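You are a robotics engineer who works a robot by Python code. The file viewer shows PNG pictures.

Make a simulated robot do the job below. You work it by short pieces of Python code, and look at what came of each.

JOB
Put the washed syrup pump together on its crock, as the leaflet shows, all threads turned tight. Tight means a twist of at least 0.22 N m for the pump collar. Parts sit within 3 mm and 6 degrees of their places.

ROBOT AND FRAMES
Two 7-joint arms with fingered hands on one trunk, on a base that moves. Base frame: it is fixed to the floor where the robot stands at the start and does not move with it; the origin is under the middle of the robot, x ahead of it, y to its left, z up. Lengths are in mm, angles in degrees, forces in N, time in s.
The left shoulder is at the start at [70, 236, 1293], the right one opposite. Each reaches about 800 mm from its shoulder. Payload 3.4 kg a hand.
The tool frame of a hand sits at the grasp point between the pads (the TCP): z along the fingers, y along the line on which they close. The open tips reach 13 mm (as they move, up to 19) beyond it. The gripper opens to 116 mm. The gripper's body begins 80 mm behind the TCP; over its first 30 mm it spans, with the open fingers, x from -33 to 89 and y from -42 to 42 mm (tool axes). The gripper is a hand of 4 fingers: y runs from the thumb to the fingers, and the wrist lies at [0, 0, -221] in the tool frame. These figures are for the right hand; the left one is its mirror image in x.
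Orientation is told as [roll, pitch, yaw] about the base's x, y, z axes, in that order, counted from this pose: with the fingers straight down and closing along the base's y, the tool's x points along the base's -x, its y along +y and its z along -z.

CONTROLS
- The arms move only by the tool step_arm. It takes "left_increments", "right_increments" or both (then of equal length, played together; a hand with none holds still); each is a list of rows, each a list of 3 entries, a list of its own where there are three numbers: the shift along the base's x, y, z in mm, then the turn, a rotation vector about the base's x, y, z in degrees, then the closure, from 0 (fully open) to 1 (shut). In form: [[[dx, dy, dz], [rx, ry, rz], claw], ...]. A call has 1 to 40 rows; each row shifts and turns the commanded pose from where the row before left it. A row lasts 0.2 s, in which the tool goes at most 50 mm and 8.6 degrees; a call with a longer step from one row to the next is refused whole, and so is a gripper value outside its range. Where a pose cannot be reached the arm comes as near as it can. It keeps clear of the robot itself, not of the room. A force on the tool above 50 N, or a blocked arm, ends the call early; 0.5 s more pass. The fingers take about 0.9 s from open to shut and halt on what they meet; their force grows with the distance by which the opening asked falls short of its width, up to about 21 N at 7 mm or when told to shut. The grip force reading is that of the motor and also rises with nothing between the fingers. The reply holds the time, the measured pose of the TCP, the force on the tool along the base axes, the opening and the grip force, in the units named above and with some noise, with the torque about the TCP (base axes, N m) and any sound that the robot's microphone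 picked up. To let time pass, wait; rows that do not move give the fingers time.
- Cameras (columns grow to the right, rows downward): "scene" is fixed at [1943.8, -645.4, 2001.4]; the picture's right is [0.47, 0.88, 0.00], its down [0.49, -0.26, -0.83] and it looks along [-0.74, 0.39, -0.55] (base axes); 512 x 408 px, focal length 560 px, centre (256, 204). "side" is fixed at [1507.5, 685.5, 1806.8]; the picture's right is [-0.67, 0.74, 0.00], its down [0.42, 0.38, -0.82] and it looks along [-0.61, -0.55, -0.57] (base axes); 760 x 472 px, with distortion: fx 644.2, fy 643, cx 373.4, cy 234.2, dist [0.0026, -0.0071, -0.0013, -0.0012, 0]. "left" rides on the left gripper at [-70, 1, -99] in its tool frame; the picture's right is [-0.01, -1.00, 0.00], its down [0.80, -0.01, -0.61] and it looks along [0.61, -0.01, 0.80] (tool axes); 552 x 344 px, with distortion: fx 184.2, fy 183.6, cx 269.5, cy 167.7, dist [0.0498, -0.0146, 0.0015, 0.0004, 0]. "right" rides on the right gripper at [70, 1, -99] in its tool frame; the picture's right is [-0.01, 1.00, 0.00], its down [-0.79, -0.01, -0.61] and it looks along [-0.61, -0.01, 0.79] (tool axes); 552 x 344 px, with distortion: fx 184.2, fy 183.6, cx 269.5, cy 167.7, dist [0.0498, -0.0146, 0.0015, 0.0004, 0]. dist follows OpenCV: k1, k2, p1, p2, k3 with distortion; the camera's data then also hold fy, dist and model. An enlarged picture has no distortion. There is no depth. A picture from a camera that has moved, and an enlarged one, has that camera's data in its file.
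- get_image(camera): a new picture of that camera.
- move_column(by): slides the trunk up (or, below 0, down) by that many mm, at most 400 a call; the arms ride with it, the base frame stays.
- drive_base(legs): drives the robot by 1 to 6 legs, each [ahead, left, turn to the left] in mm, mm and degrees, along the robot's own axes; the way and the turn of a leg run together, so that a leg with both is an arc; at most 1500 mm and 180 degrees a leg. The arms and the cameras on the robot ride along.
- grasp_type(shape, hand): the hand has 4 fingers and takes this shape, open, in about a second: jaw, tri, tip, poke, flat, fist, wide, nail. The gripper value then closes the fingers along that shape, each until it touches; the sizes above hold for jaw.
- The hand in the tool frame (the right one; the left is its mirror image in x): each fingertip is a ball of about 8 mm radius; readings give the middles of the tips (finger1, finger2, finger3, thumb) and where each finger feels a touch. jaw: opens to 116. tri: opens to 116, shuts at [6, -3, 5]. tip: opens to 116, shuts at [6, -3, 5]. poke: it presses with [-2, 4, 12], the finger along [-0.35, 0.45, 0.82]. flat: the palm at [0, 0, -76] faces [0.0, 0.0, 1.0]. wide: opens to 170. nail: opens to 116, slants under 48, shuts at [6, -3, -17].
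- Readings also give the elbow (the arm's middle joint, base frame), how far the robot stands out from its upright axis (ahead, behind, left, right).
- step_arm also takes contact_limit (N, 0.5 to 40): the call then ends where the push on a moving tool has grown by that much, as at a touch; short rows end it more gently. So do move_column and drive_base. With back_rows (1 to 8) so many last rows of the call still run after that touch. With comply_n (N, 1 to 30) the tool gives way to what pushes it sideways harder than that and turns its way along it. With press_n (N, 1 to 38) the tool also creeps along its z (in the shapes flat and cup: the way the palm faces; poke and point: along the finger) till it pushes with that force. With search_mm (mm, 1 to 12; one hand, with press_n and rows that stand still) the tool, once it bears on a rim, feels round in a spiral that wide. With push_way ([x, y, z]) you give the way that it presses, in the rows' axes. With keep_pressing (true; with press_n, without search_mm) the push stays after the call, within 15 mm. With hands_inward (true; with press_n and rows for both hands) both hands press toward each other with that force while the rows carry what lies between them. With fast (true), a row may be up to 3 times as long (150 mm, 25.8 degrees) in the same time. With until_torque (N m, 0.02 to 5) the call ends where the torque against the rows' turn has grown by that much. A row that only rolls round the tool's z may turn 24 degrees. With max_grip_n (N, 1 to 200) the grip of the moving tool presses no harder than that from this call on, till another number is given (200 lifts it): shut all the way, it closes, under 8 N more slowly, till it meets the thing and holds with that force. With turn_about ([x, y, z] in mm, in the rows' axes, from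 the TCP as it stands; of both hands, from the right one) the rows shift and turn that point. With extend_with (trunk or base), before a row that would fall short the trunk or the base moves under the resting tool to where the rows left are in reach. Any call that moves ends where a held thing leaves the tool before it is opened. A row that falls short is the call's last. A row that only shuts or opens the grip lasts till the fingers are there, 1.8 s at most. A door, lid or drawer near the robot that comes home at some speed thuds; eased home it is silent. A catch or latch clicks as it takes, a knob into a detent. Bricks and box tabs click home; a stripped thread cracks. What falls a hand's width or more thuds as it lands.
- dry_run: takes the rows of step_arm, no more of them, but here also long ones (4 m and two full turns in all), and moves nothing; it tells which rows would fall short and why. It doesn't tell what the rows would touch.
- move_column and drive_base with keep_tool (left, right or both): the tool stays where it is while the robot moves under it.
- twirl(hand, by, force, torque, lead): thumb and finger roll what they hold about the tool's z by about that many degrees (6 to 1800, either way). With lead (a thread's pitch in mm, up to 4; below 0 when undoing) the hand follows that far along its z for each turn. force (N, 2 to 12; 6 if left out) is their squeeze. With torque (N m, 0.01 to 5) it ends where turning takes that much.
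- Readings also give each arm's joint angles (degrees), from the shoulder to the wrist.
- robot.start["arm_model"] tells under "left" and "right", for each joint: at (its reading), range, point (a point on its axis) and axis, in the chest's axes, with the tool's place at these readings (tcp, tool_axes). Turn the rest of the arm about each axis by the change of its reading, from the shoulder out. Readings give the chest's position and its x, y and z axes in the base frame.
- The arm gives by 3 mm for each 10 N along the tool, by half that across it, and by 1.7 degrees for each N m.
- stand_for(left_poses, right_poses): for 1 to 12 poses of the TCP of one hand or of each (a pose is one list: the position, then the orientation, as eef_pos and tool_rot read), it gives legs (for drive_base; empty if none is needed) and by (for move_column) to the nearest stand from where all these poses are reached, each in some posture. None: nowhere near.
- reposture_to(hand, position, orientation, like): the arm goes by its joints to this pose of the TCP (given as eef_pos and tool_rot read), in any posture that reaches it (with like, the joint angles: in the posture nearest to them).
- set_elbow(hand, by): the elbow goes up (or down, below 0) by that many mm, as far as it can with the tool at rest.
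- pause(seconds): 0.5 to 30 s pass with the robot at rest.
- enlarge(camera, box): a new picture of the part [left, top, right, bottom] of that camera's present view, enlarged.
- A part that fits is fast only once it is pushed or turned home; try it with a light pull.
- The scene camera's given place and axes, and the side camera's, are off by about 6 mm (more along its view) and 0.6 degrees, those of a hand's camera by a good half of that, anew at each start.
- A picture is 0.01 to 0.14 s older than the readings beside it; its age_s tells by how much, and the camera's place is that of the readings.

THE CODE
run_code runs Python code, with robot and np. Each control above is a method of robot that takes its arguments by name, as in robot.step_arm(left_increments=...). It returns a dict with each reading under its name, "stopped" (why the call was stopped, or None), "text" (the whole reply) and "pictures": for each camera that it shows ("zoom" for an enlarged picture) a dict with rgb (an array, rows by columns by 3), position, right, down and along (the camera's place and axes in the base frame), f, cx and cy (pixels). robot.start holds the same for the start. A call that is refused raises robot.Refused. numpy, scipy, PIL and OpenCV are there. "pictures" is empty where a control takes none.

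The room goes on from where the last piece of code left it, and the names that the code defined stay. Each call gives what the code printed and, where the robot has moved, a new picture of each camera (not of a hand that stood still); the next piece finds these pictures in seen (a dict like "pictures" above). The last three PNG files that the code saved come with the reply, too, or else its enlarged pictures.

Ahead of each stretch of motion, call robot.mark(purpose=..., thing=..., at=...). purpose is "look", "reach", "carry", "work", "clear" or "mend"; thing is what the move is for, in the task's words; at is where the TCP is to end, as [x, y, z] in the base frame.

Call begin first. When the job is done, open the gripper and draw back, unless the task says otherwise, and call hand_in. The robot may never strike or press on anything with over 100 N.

Request:
begin()

```text
The code runs in /workdir/runs/start0.
time: 0.0
left_eef_pos: [477.3, 233.1, 1179.2]
left_tool_rot: [0.1, 0.1, 0.1]
left_contact_force: [-0.2, -0.4, 0.0]
left_moment: [0.0, 0.0, 0.0]
left_finger_gap: 116.0
left_grasp_force: 0.0
left_shape: jaw
left_fingertips: [[-19.1, 65.7, 5.0], [18.9, 65.5, 4.5], [18.8, -65.5, 5.1], [-19.3, -65.9, 5.3]]
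left_joint angles: [80.7, 48.0, -58.8, 99.4, -92.6, 114.8, -40.8]
left_elbow: [271.6, 422.3, 1278.1]
right_eef_pos: [525.6, -217.5, 1271.6]
right_tool_rot: [0.0, 0.1, 0.0]
right_contact_force: [-0.4, 0.2, 0.0]
right_moment: [0.01, 0.0, 0.0]
right_finger_gap: 115.8
right_grasp_force: 0.1
right_shape: jaw
right_fingertips: [[19.3, 65.4, 4.8], [-18.3, 65.9, 5.1], [-19.1, -65.7, 4.8], [18.7, -66.1, 5.0]]
right_joint angles: [105.0, 36.2, -75.7, 74.3, 96.0, -115.3, -49.0]
right_elbow: [298.4, -376.0, 1361.6]
trunk travel left (down, up): [-800.0, 140.0]
robot x, y, heading: [-1.6, 0.1, 0.1]
stands out: [577.0, 263.0, 499.0, 447.0]
chest position: [3.1, -0.6, 1292.9]
chest axes: [[1.0, 0.0, -0.0032], [0.0, 1.0, -0.0002], [0.0032, 0.0002, 1.0]]
at 0 s; pictures: scene, right, left, side
```

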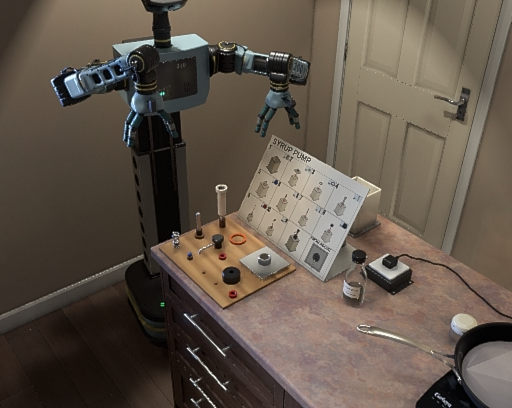

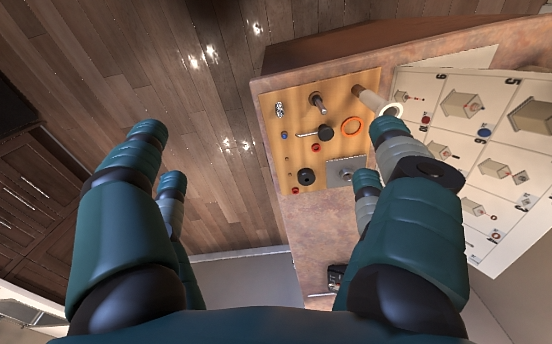

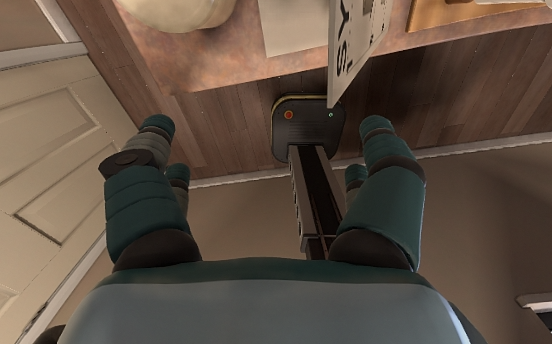

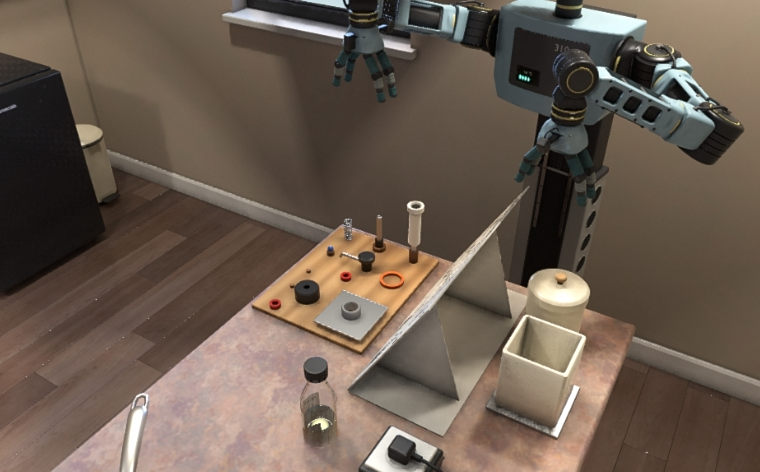

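```python
from PIL import Image
import cv2
def sv(p,name):
    Image.fromarray(p['rgb']).save(name)
r=robot.enlarge(camera='scene',box=[232,128,372,288]); sv(r['pictures']['zoom'],'a.png'); print(r['text'], r['pictures']['zoom']['rgb'].shape)
r=robot.enlarge(camera='scene',box=[150,175,300,315]); sv(r['pictures']['zoom'],'b.png')
r=robot.enlarge(camera='side',box=[245,190,445,360]); sv(r['pictures']['zoom'],'c.png')
print({k:v for k,v in r['pictures']['zoom'].items() if k!='rgb'})
print(robot.start.keys())
print(robot.start['arm_model'])
```

```text
2.55 times; it has an f, cx and cy of its own (408, 512, 3)
{'position': array([1507.5,  685.5, 1806.8]), 'right': array([-0.6694,  0.7429,  0.    ]), 'down': array([ 0.4236,  0.3817, -0.8215]), 'along': array([-0.6103, -0.5499, -0.5703]), 'f': 1787.0, 'cx': 458.5, 'cy': 122.6, 'age_s': 0.03}
dict_keys(['stopped', 'text', 'time', 'left_eef_pos', 'left_tool_rot', 'left_contact_force', 'left_moment', 'left_finger_gap', 'left_grasp_force', 'left_shape', 'left_fingertips', 'left_joint angles', 'left_elbow', 'right_eef_pos', 'right_tool_rot', 'right_contact_force', 'right_moment', 'right_finger_gap', 'right_grasp_force', 'right_shape', 'right_fingertips', 'right_joint angles', 'right_elbow', 'trunk travel left (down, up)', 'robot x, y, heading', 'stands out', 'chest position', 'chest axes', 'pictures', 'arm_model'])
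{'left': {'at': [80.7, 47.96, -58.8, 99.44, -92.6, 114.81, -40.82], 'range': [[-66.0, 170.0], [-23.0, 147.0], [-147.0, 147.0], [2.0, 144.0], [-164.0, 164.0], [-115.0, 115.0], [-172.0, 172.0]], 'point': [[65.9, 169.0, 0.3], [65.9, 235.9, 0.3], [120.2, 296.8, -8.4], [267.1, 422.6, -16.9], [346.5, 374.2, 23.1], [468.6, 232.4, 110.3], [468.9, 232.5, 55.3]], 'axis': [[0.0, -1.0, -0.0002], [0.1584, -0.0002, 0.9874], [-0.6612, -0.7427, 0.106], [0.2443, -0.3467, -0.9056], [-0.5913, 0.6869, -0.4225], [0.7566, 0.6538, 0.004], [-0.0051, -0.0001, 1.0]], 'slides': [False, False, False, False, False, False, False], 'tcp': [469.7, 232.5, -111.1], 'tool_axes': [[-1.0, -0.0002, -0.0051], [-0.0002, 1.0, 0.0001], [0.0051, 0.0001, -1.0]]}, 'right': {'at': [104.99, 36.2, -75.72, 74.32, 96.04, -115.28, -49.01], 'range': [[-66.0, 170.0], [-23.0, 147.0], [-147.0, 147.0], [2.0, 144.0], [-164.0, 164.0], [-115.0, 115.0], [-172.0, 172.0]], 'point': [[65.9, -169.4, 0.3], [65.9, -236.3, 0.3], [129.8, -284.8, 17.6], [292.9, -375.4, 69.1], [376.7, -340.2, 113.8], [517.1, -217.8, 202.7], [517.4, -217.8, 147.7]], 'axis': [[0.0, -1.0, -0.0002], [0.2617, 0.0001, -0.9651], [0.7788, -0.5907, 0.2111], [-0.3943, -0.1992, 0.8971], [0.6803, 0.5931, 0.4307], [0.6559, -0.7548, 0.0034], [0.0053, 0.0, -1.0]], 'slides': [False, False, False, False, False, False, False], 'tcp': [518.2, -217.8, -18.8], 'tool_axes': [[-1.0, 0.0, -0.0053], [0.0, 1.0, 0.0], [0.0053, 0.0, -1.0]]}}
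at 0 s; pictures: a.png, b.png, c.png
```

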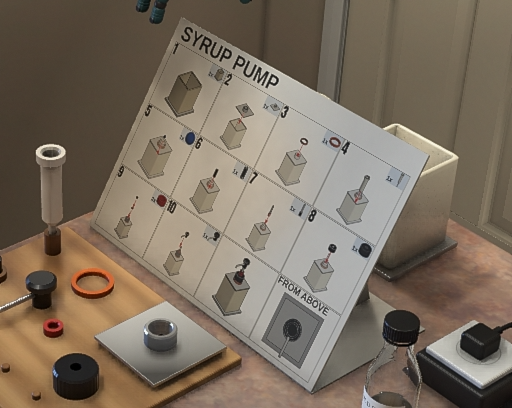

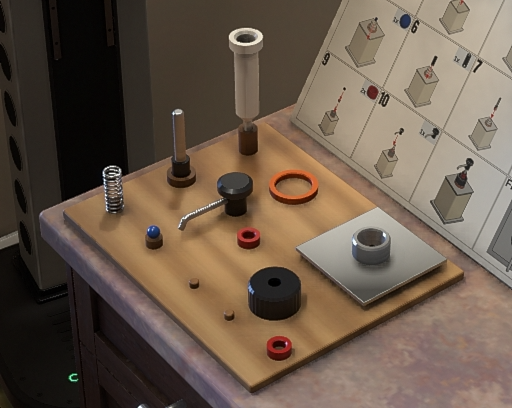

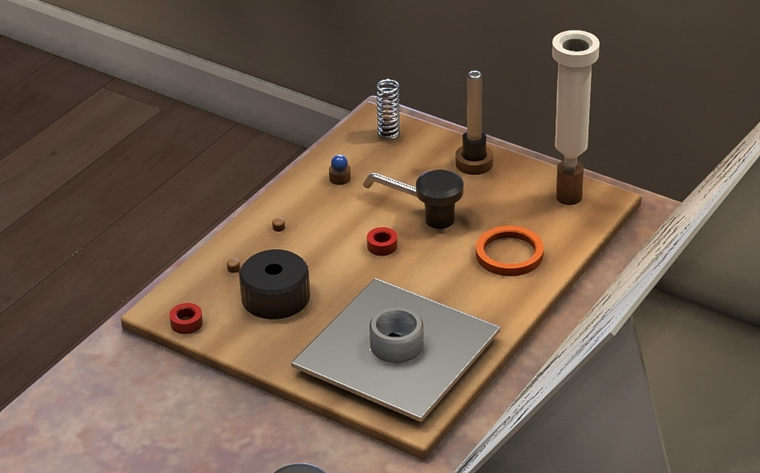

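```python
def zoom(cam,box,name,scale=1):
    r=robot.enlarge(camera=cam,box=box); p=r['pictures']['zoom']
    im=Image.fromarray(p['rgb'])
    if scale!=1: im=im.resize((int(im.width*scale),int(im.height*scale)),Image.LANCZOS)
    im.save(name); return p
zoom('scene',[250,135,330,199],'a.png',2)
zoom('scene',[290,160,370,224],'b.png',2)
zoom('scene',[236,180,316,244],'c.png',2)
```

```text
at 0 s; pictures: a.png, b.png, c.png
```

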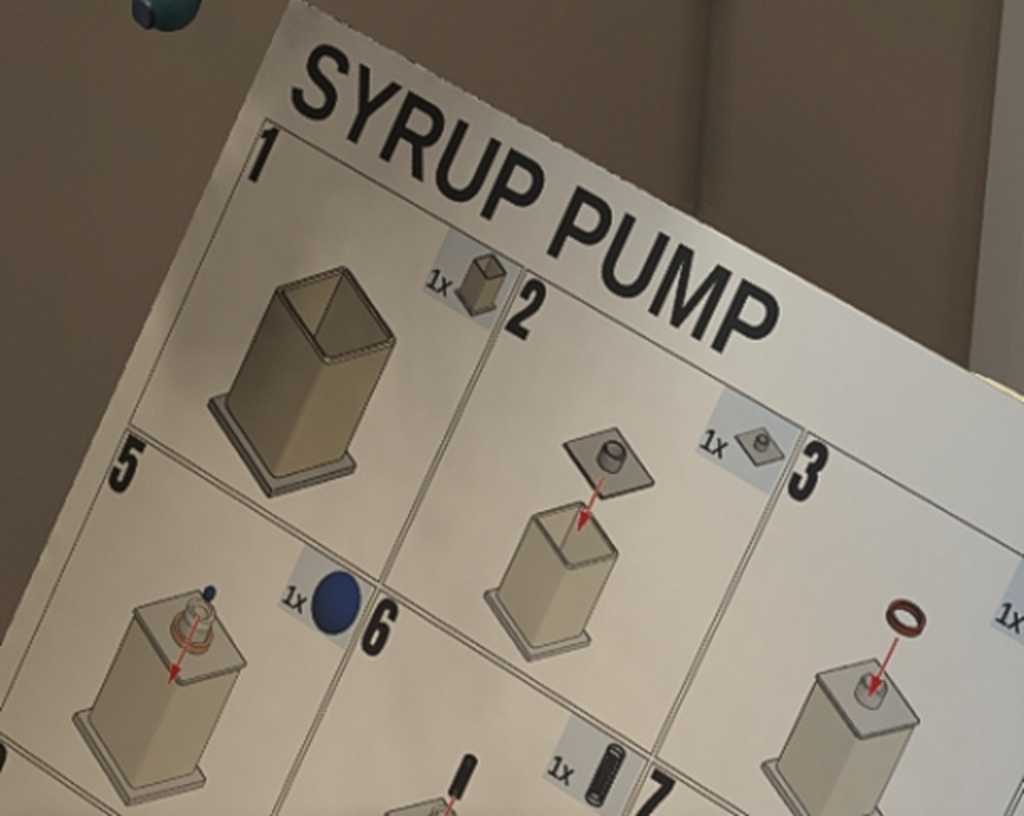

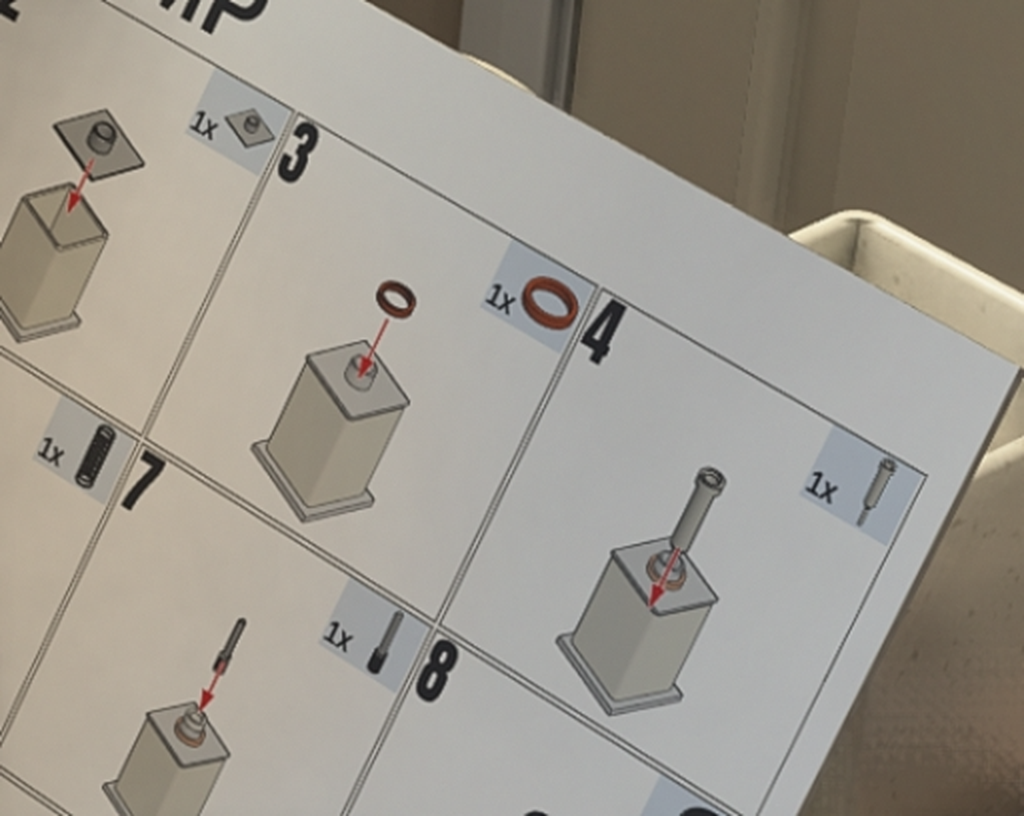

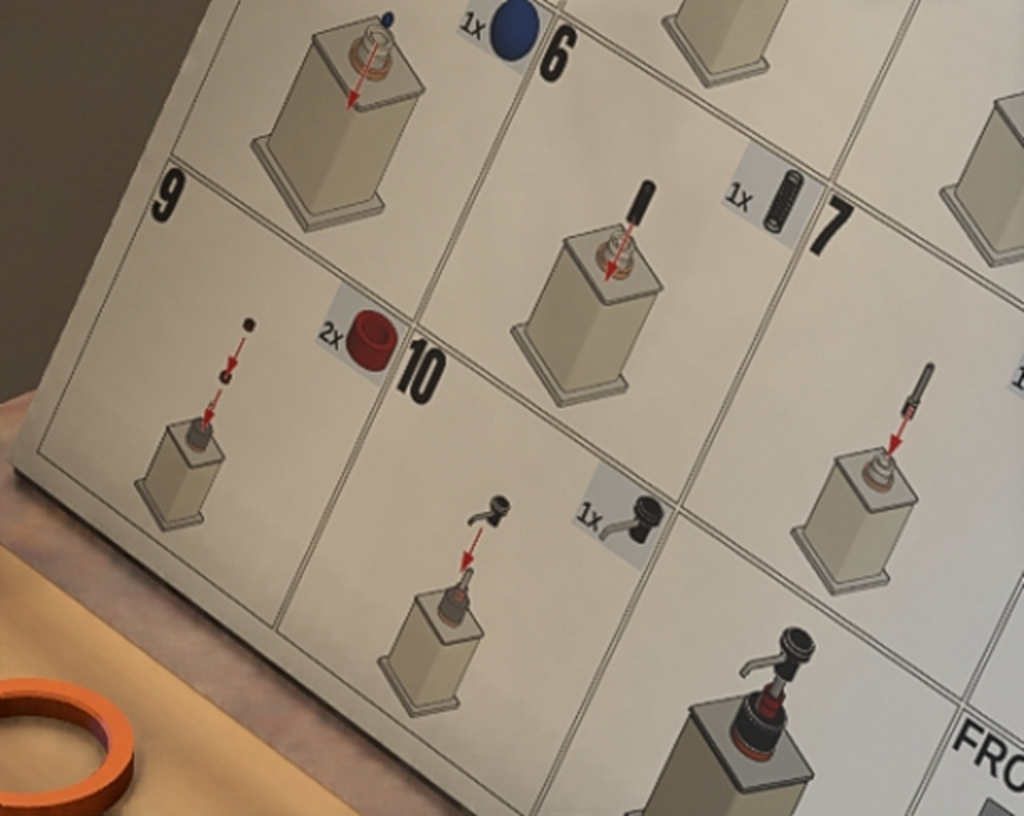

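```python
zoom('scene',[268,212,348,276],'a.png',2)
zoom('right',[380,50,552,200],'b.png',2)
zoom('right',[410,140,552,280],'c.png',2)
```

```text
at 0 s; pictures: a.png, b.png, c.png
```

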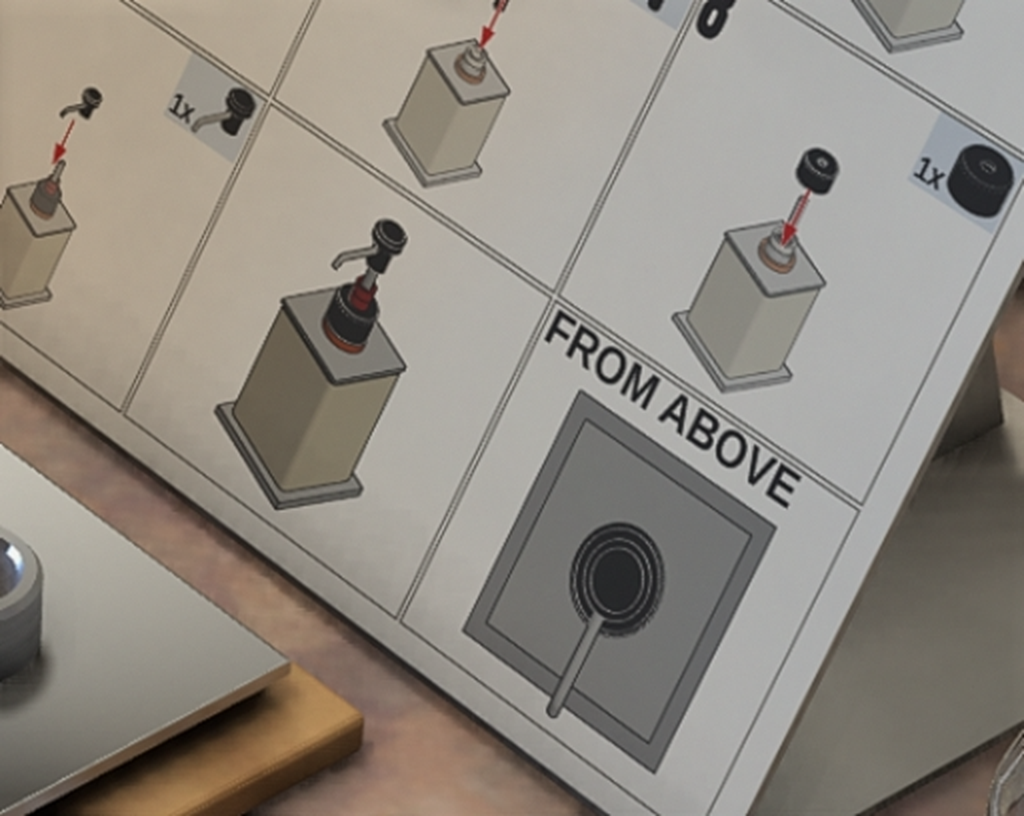

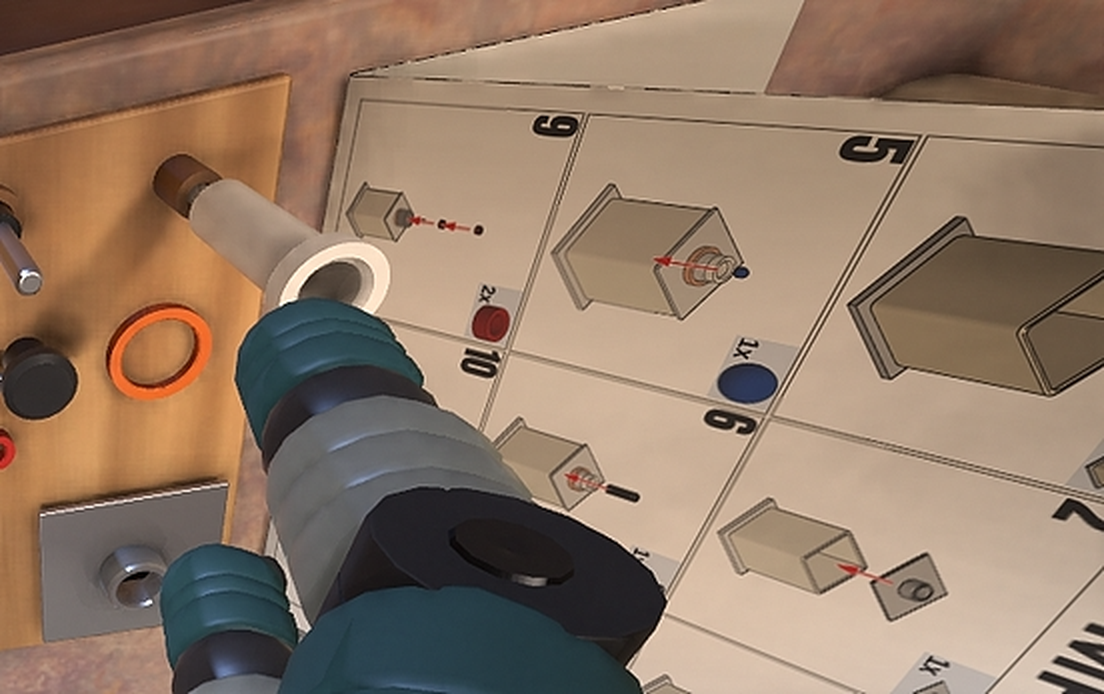

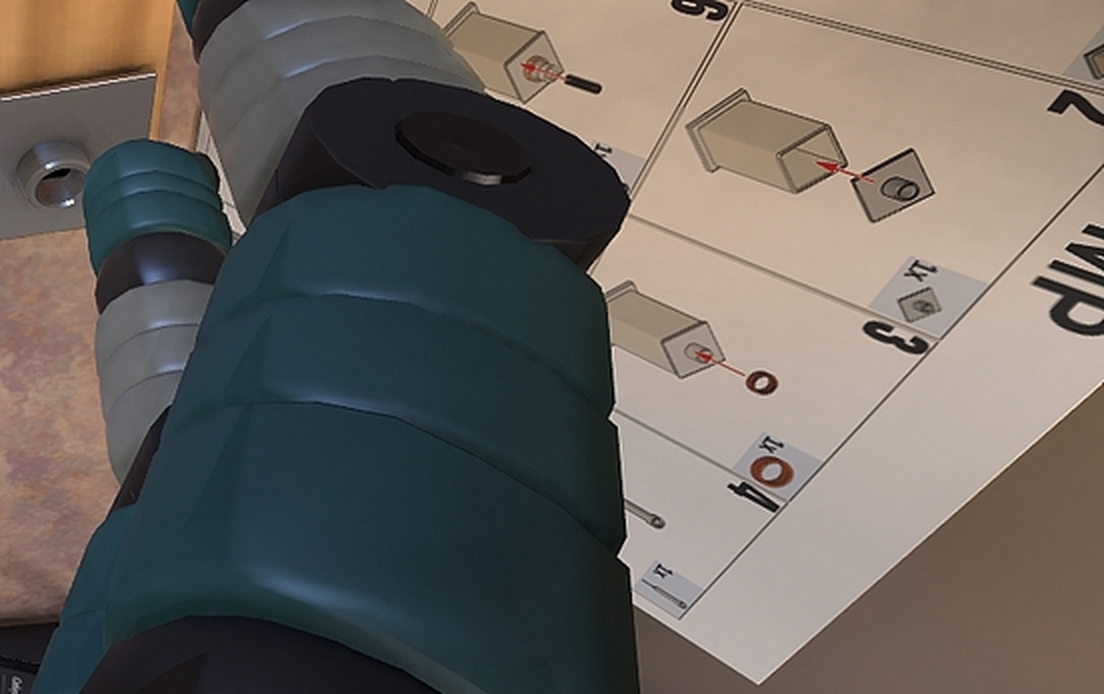

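```python
Z={}
Z['crock_side']=zoom('side',[470,290,630,445],'a.png',1.5)
Z['crock_scene']=zoom('scene',[320,165,400,245],'b.png',2)
Z['lid_side']=zoom('side',[295,270,405,350],'c.png',1.5)
for k,p in Z.items(): print(k,{a:b for a,b in p.items() if a!='rgb'},p['rgb'].shape)
for k,p in robot.start['pictures'].items(): print(k,{a:b for a,b in p.items() if a!='rgb'},p['rgb'].shape)
```

```text
crock_side {'position': array([1507.5,  685.5, 1806.8]), 'right': array([-0.6694,  0.7429,  0.    ]), 'down': array([ 0.4236,  0.3817, -0.8215]), 'along': array([-0.6103, -0.5499, -0.5703]), 'f': 1953.3, 'cx': -156.7, 'cy': -169.7, 'age_s': 0.03} (473, 760, 3)
crock_scene {'position': array([1943.8, -645.4, 2001.4]), 'right': array([0.4724, 0.8814, 0.    ]), 'down': array([ 0.4862, -0.2606, -0.8341]), 'along': array([-0.7351,  0.394 , -0.5517]), 'f': 2858.5, 'cx': -274.4, 'cy': 198.9, 'age_s': 0.044} (408, 512, 3)
lid_side {'position': array([1507.5,  685.5, 1806.8]), 'right': array([-0.6694,  0.7429,  0.    ]), 'down': array([ 0.4236,  0.3817, -0.8215]), 'along': array([-0.6103, -0.5499, -0.5703]), 'f': 3794.3, 'cx': 517.4, 'cy': -211.2, 'age_s': 0.03} (473, 760, 3)
scene {'position': array([1943.8, -645.4, 2001.4]), 'right': array([0.4724, 0.8814, 0.    ]), 'down': array([ 0.4862, -0.2606, -0.8341]), 'along': array([-0.7351,  0.394 , -0.5517]), 'f': 560.5, 'cx': 256.0, 'cy': 204.0, 'age_s': 0.044} (408, 512, 3)
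right {'position': array([ 455.4, -215.8, 1370.6]), 'right': array([ 8.7e-03,  1.0e+00, -3.0e-04]), 'down': array([ 0.7952, -0.0067,  0.6064]), 'along': array([ 0.6063, -0.0055, -0.7952]), 'f': 184.2, 'cx': 269.5, 'cy': 167.7, 'fy': 183.6, 'dist': array([ 0.0498, -0.0146,  0.0015,  0.0004,  0.    ]), 'model': 'radial', 'age_s': 0.041} (344, 552, 3)
left {'position': array([ 548.2,  233.3, 1278.2]), 'right': array([ 9.3e-03, -1.0e+00,  1.0e-04]), 'down': array([-0.7942, -0.0073,  0.6075]), 'along': array([-0.6075, -0.0057, -0.7942]), 'f': 184.2, 'cx': 269.5, 'cy': 167.7, 'fy': 183.6, 'dist': array([ 0.0498, -0.0146,  0.0015,  0.0004,  0.    ]), 'model': 'radial', 'age_s': 0.048} (344, 552, 3)
side {'position': array([1507.5,  685.5, 1806.8]), 'right': array([-0.6694,  0.7429,  0.    ]), 'down': array([ 0.4236,  0.3817, -0.8215]), 'along': array([-0.6103, -0.5499, -0.5703]), 'f': 644.2, 'cx': 373.4, 'cy': 234.2, 'fy': 643.0, 'dist': array([ 0.0026, -0.0071, -0.0013, -0.0012,  0.    ]), 'model': 'radial', 'age_s': 0.03} (472, 760, 3)
at 0 s; pictures: a.png, b.png, c.png
```

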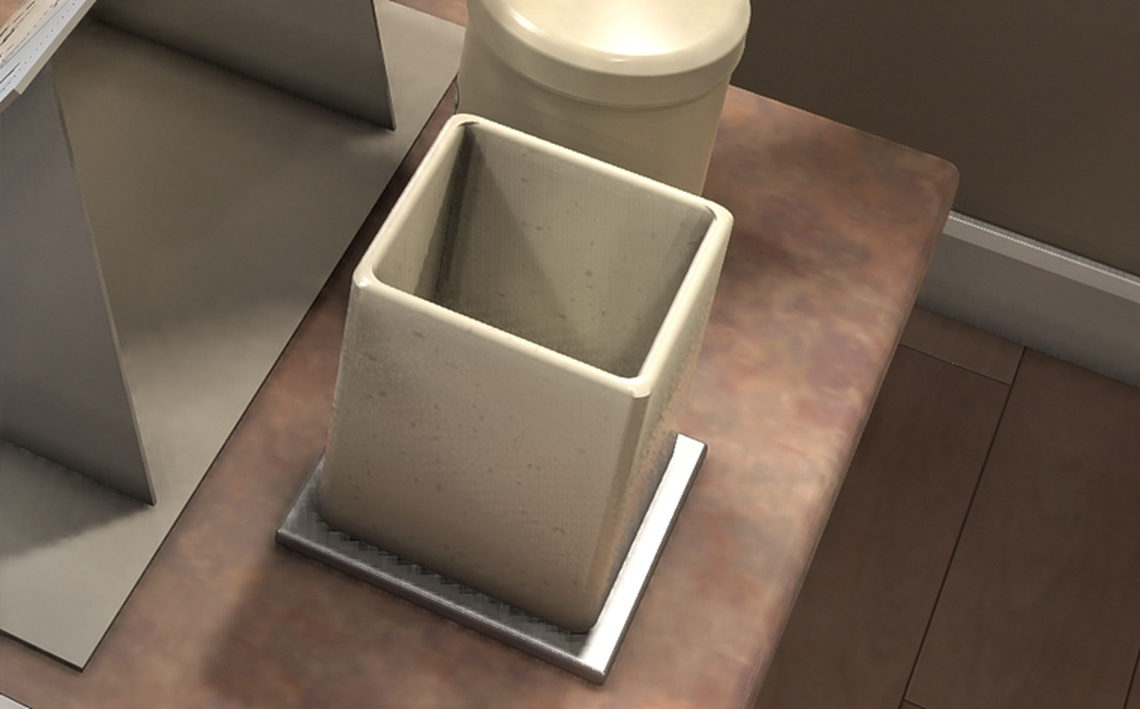

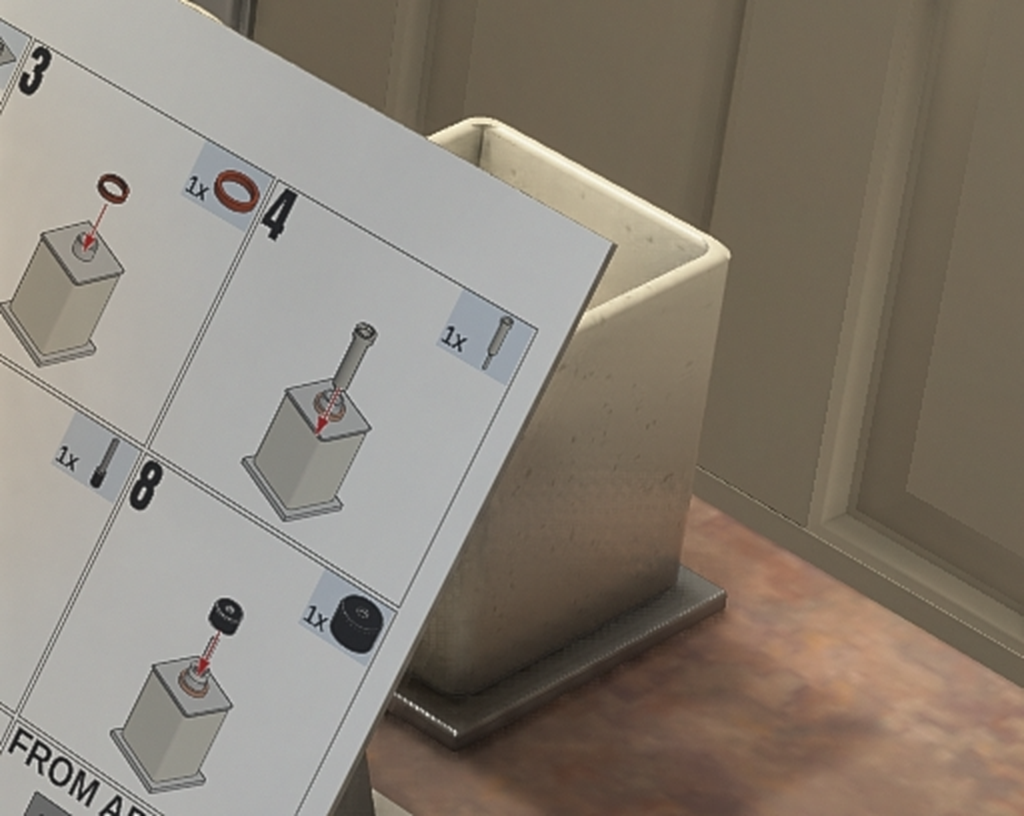

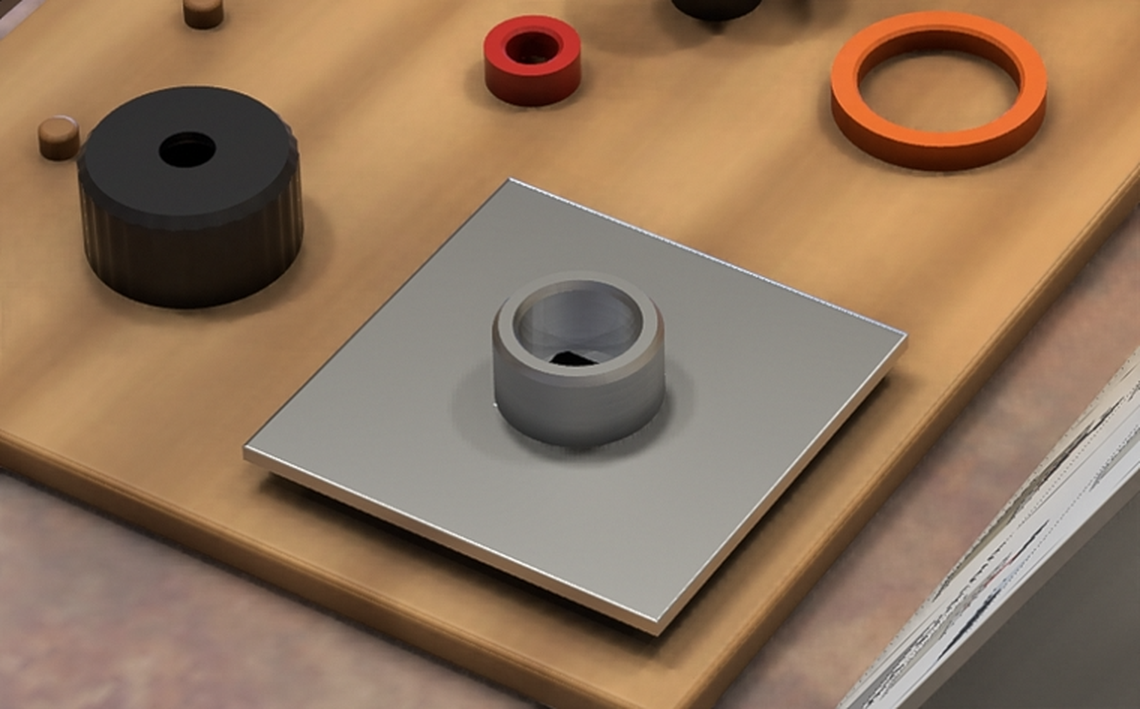

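```python
Z['top_side']=zoom('side',[320,195,446,274],'a.png',1.5)
Z['top_scene']=zoom('scene',[160,178,260,258],'b.png',2)
Z['low_scene']=zoom('scene',[195,235,300,315],'c.png',2)
```

```text
at 0 s; pictures: a.png, b.png, c.png
```

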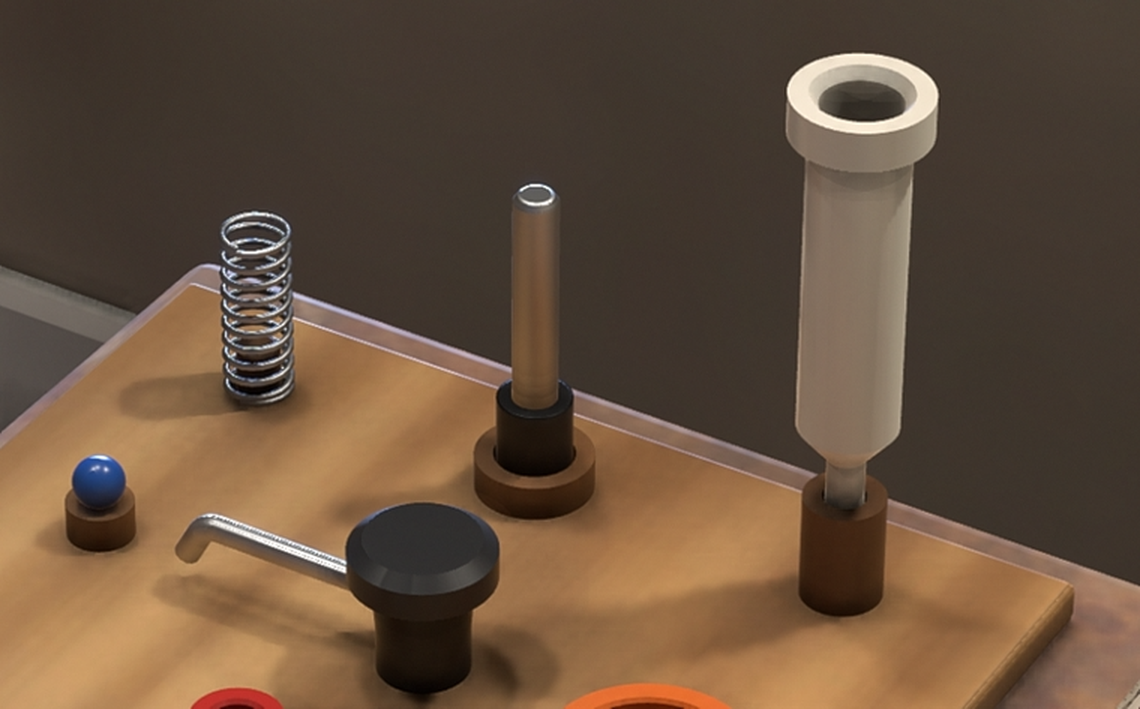

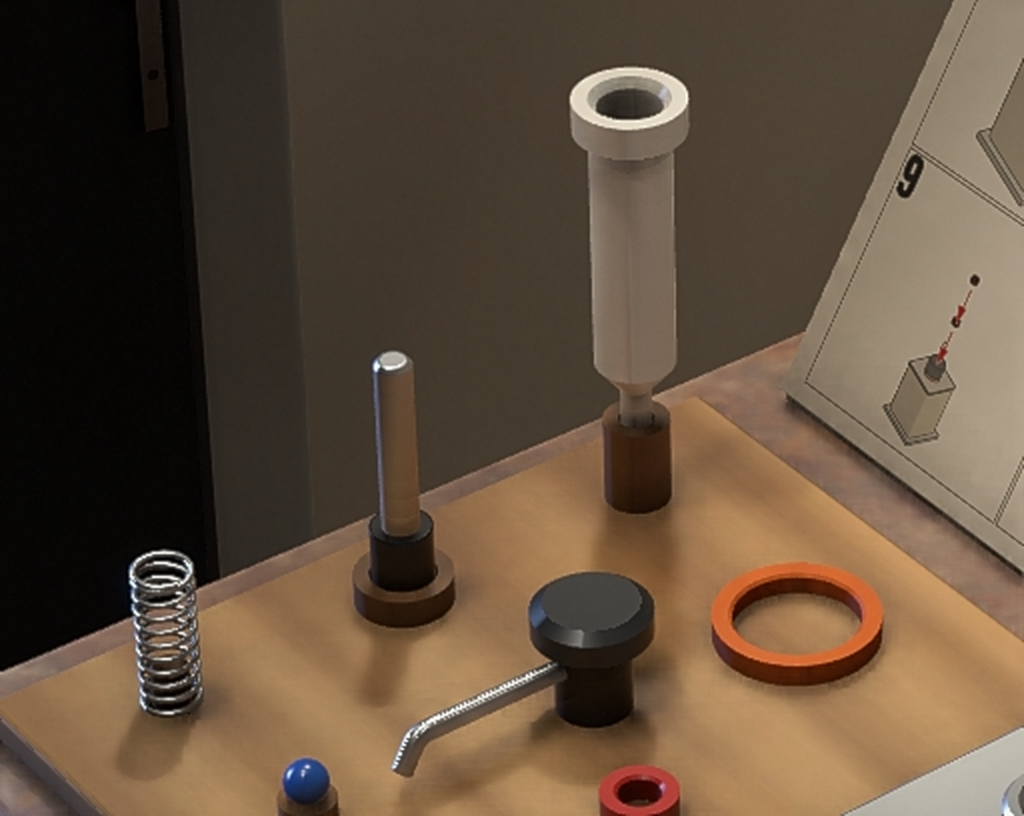

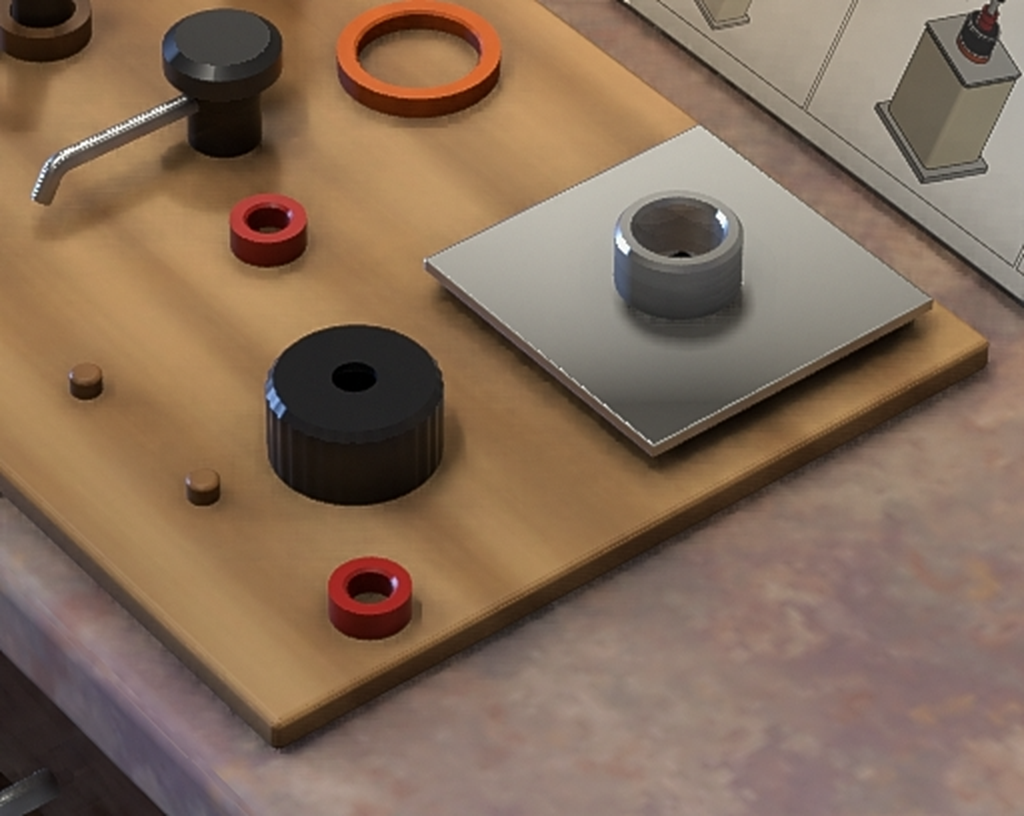

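```python
from scipy.spatial.transform import Rotation as Rot
from scipy.optimize import least_squares
np.set_printoptions(precision=1,suppress=True,linewidth=150)
def ray(p,u,v,s=1):
    u=(u+0.5)/s-0.5; v=(v+0.5)/s-0.5
    x=(u-p['cx'])/p['f']; y=(v-p['cy'])/p.get('fy',p['f'])
    if 'dist' in p:
        K=np.eye(3); xy=cv2.undistortPoints(np.array([[[x,y]]],float),K,np.array(p['dist'],float))[0,0]; x,y=xy
    d=p['along']+x*p['right']+y*p['down']
    return np.array(p['position'],float), d/np.linalg.norm(d)
def tri(*rays):
    A=np.zeros((3,3));b=np.zeros(3)
    for o,d in rays:
        M=np.eye(3)-np.outer(d,d);A+=M;b+=M@o
    X=np.linalg.solve(A,b)
    return X,[np.linalg.norm(np.cross(X-o,d)) for o,d in rays]
def onz(r,z):
    o,d=r; return o+d*(z-o[2])/d[2]
def proj(p,X,s=1):
    X=np.atleast_2d(np.array(X,float))-p['position']
    x=X@p['right']/(X@p['along']); y=X@p['down']/(X@p['along'])
    if 'dist' in p:
        k1,k2,p1,p2,k3=p['dist']; r2=x*x+y*y; g=1+k1*r2+k2*r2*r2+k3*r2**3
        x,y=x*g+2*p1*x*y+p2*(r2+2*x*x), y*g+p1*(r2+2*y*y)+2*p2*x*y
    u=x*p['f']+p['cx']; v=y*p.get('fy',p['f'])+p['cy']
    return np.stack([(u+.5)*s-.5,(v+.5)*s-.5],-1)
obs={
'cyl_top':(('top_side',862,94),('top_scene',630,97)),
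'pist_top':(('top_side',536,195),('top_scene',393,359)),
'spring_top':(('top_side',256,231),('top_scene',162,568)),
'ball':(('top_side',99,481),('top_scene',306,780)),
'head_top':(('top_side',422,545),('top_scene',592,605)),
'spout_tip':(('top_side',186,556),('top_scene',402,771)),
'gasket':(('lid_side',939,78),('top_scene',797,613)),
'red1':(('lid_side',533,45),('low_scene',268,217)),
'collar':(('lid_side',187,149),('low_scene',354,376)),
'neck':(('lid_side',578,322),('low_scene',679,227)),
'lidA':(('lid_side',510,180),('low_scene',426,261)),
'lidB':(('lid_side',906,335),('low_scene',700,126)),
'lidC':(('lid_side',658,622),('low_scene',932,301)),
'lidD':(('lid_side',245,448),('low_scene',653,446)),
'peg1':(('lid_side',59,127),('low_scene',203,479)),
'boardA':(('top_side',1072,586),('top_scene',697,397)),
'crockIn1':(('crock_side',715,210),('crock_scene',484,125)),
'crockIn2':(('crock_side',637,377),('crock_scene',708,247)),
'foot1':(('crock_side',602,672),('crock_scene',726,594)),
'foot2':(('crock_side',277,535),('crock_scene',457,737)),
}
sc=lambda n:1.5 if 'side' in n else 2
P={}
for k,o in obs.items():
    X,e=tri(*[ray(Z[n],u,v,sc(n)) for n,u,v in o]); P[k]=X; print(k,X,np.array(e))
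```

```text
cyl_top [ 573.2  -32.7 1069.9] [2.9 2.9]
pist_top [ 589.4 -122.3 1010.2] [3.5 3.5]
spring_top [ 604.7 -206.8  969.8] [4. 4.]
ball [ 678.5 -192.9  935. ] [3.9 3.9]
head_top [665.  -92.6 956.1] [3.2 3.2]
spout_tip [ 678.1 -162.2  926.3] [4.2 4.2]
gasket [660.9 -21.8 925.8] [2.7 2.7]
red1 [ 720.1 -103.9  928. ] [3.1 3.1]
collar [ 819.2 -122.   945. ] [3. 3.]
neck [806.6  -5.8 949.3] [2.1 2.1]
lidA [762.9 -70.4 928.9] [2.6 2.6]
lidB [742.2  37.5 928.6] [1.9 1.9]
lidC [849.8  58.7 927.4] [1.3 1.3]
lidD [870.7 -49.5 928.1] [2.6 2.6]
peg1 [ 817.6 -171.2  924. ] [3.1 3.1]
boardA [528.3   7.4 916.8] [2.8 2.8]
crockIn1 [ 680.8  415.  1042.9] [1.6 1.6]
crockIn2 [ 773.8  433.4 1041.3] [1.5 1.5]
foot1 [786.5 451.  908.2] [1.4 1.4]
foot2 [810.7 325.  907.9] [0.5 0.5]
at 0 s; pictures: none, as the robot has not moved
```

```python
Z['leaf_side']=zoom('side',[340,170,620,440],'a.png',1.5)
Z['rh_side']=zoom('side',[310,30,430,105],'b.png',1.5)
Z['lh_side']=zoom('side',[495,125,625,210],'c.png',1.5)
```

```text
at 0 s; pictures: a.png, b.png, c.png
```

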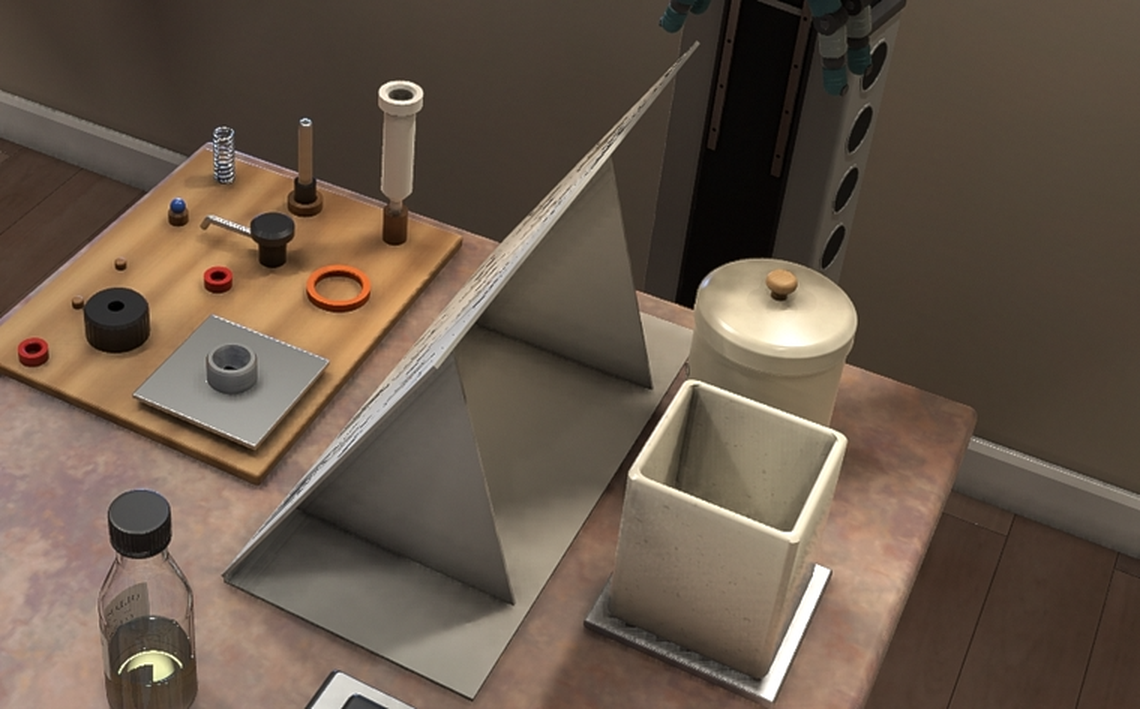

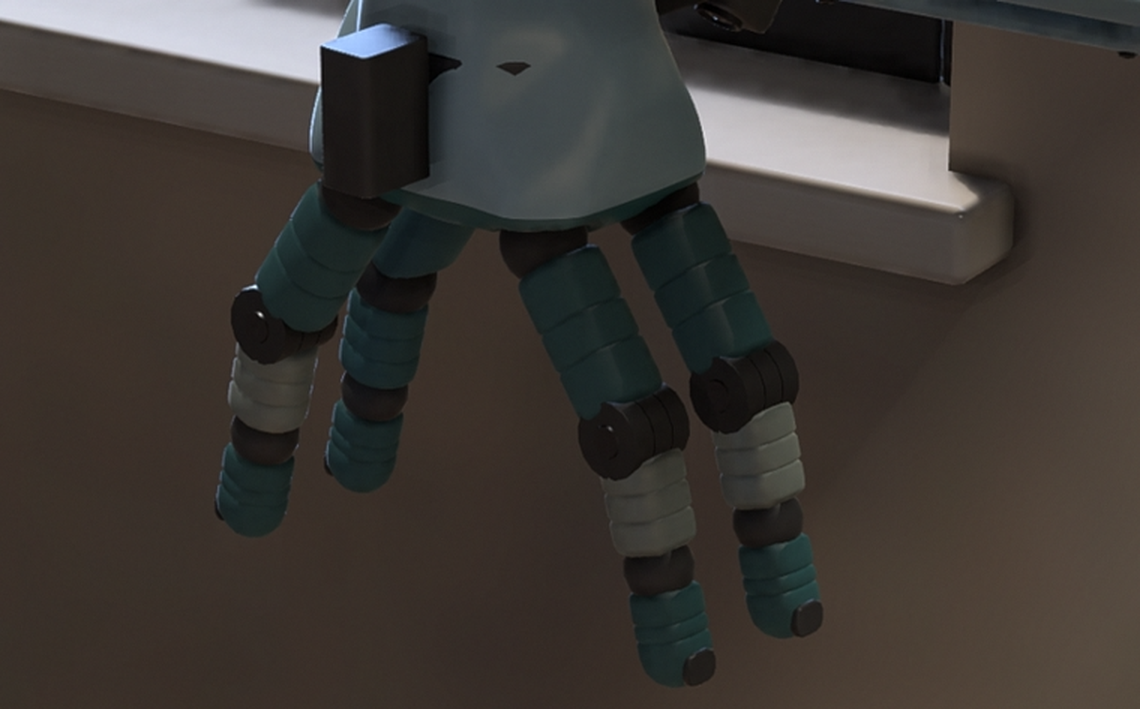

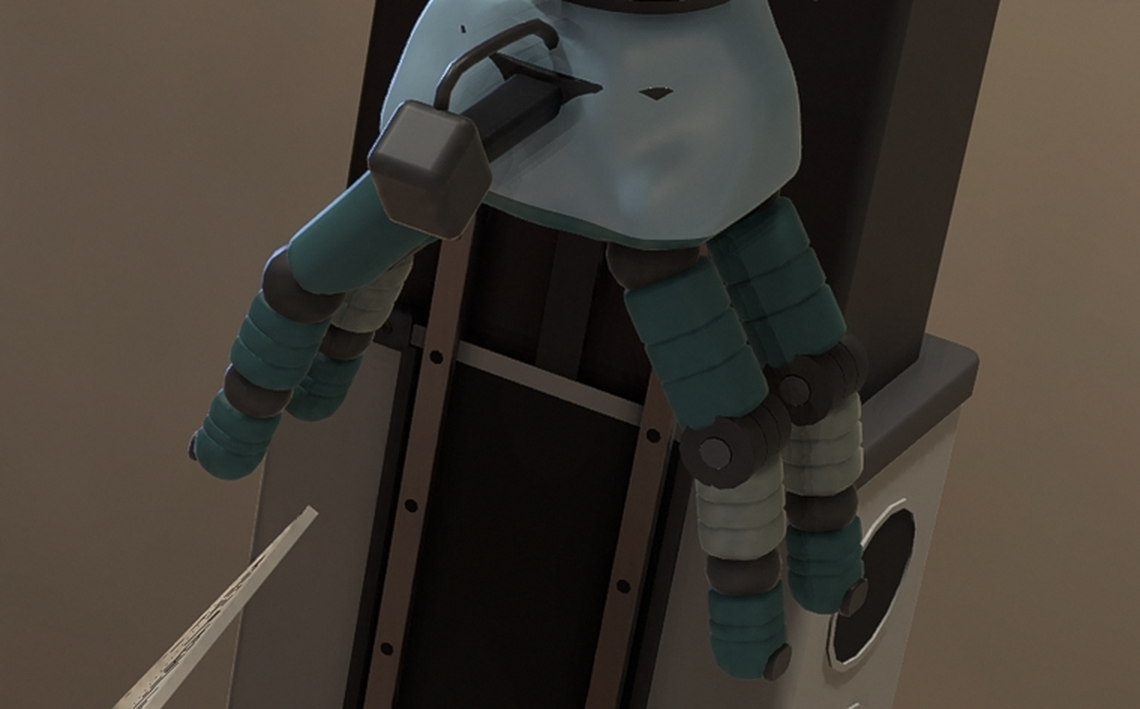

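```python
Z['rh_scene']=zoom('scene',[105,85,195,157],'a.png',2)
Z['lh_scene']=zoom('scene',[235,75,325,147],'b.png',2)
Z['board_r']=zoom('right',[235,60,435,200],'c.png',2)
def T(r,h):
    p=np.array(r[h+'_eef_pos'],float); R=Rot.from_euler('xyz',r[h+'_tool_rot'],degrees=True).as_matrix()@np.diag([-1,1,-1]); return p,R
S=robot.start
for h in ['left','right']:
    p,R=T(S,h); tips=p+np.array(S[h+'_fingertips'])@R.T
    for n in [h[0]+'h_side',h[0]+'h_scene']:
        print(n,proj(Z[n],tips,sc(n)).tolist())
```

```text
lh_side [[770.3184802901247, 656.3341683157032], [848.5382953905059, 587.5271746158253], [338.7677914556134, 400.5922188512925], [253.4583018645672, 460.25494039855937]]
lh_scene [[738.7759613802522, 589.9222098227018], [671.4657228085146, 539.970834215227], [291.327547484692, 633.5406633022512], [353.20447408771986, 685.9345420591513]]
rh_side [[812.824056115772, 605.6919328728593], [705.1794050607585, 656.8724070379707], [281.1572559894285, 507.182100276064], [391.13333574612255, 462.7848411050933]]
rh_scene [[777.0454842405832, 525.4405045120401], [832.3563353499671, 583.6300051001367], [337.09357813177144, 696.8387016792948], [288.76536391338664, 636.1839706843953]]
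at 0 s; pictures: a.png, b.png, c.png
```

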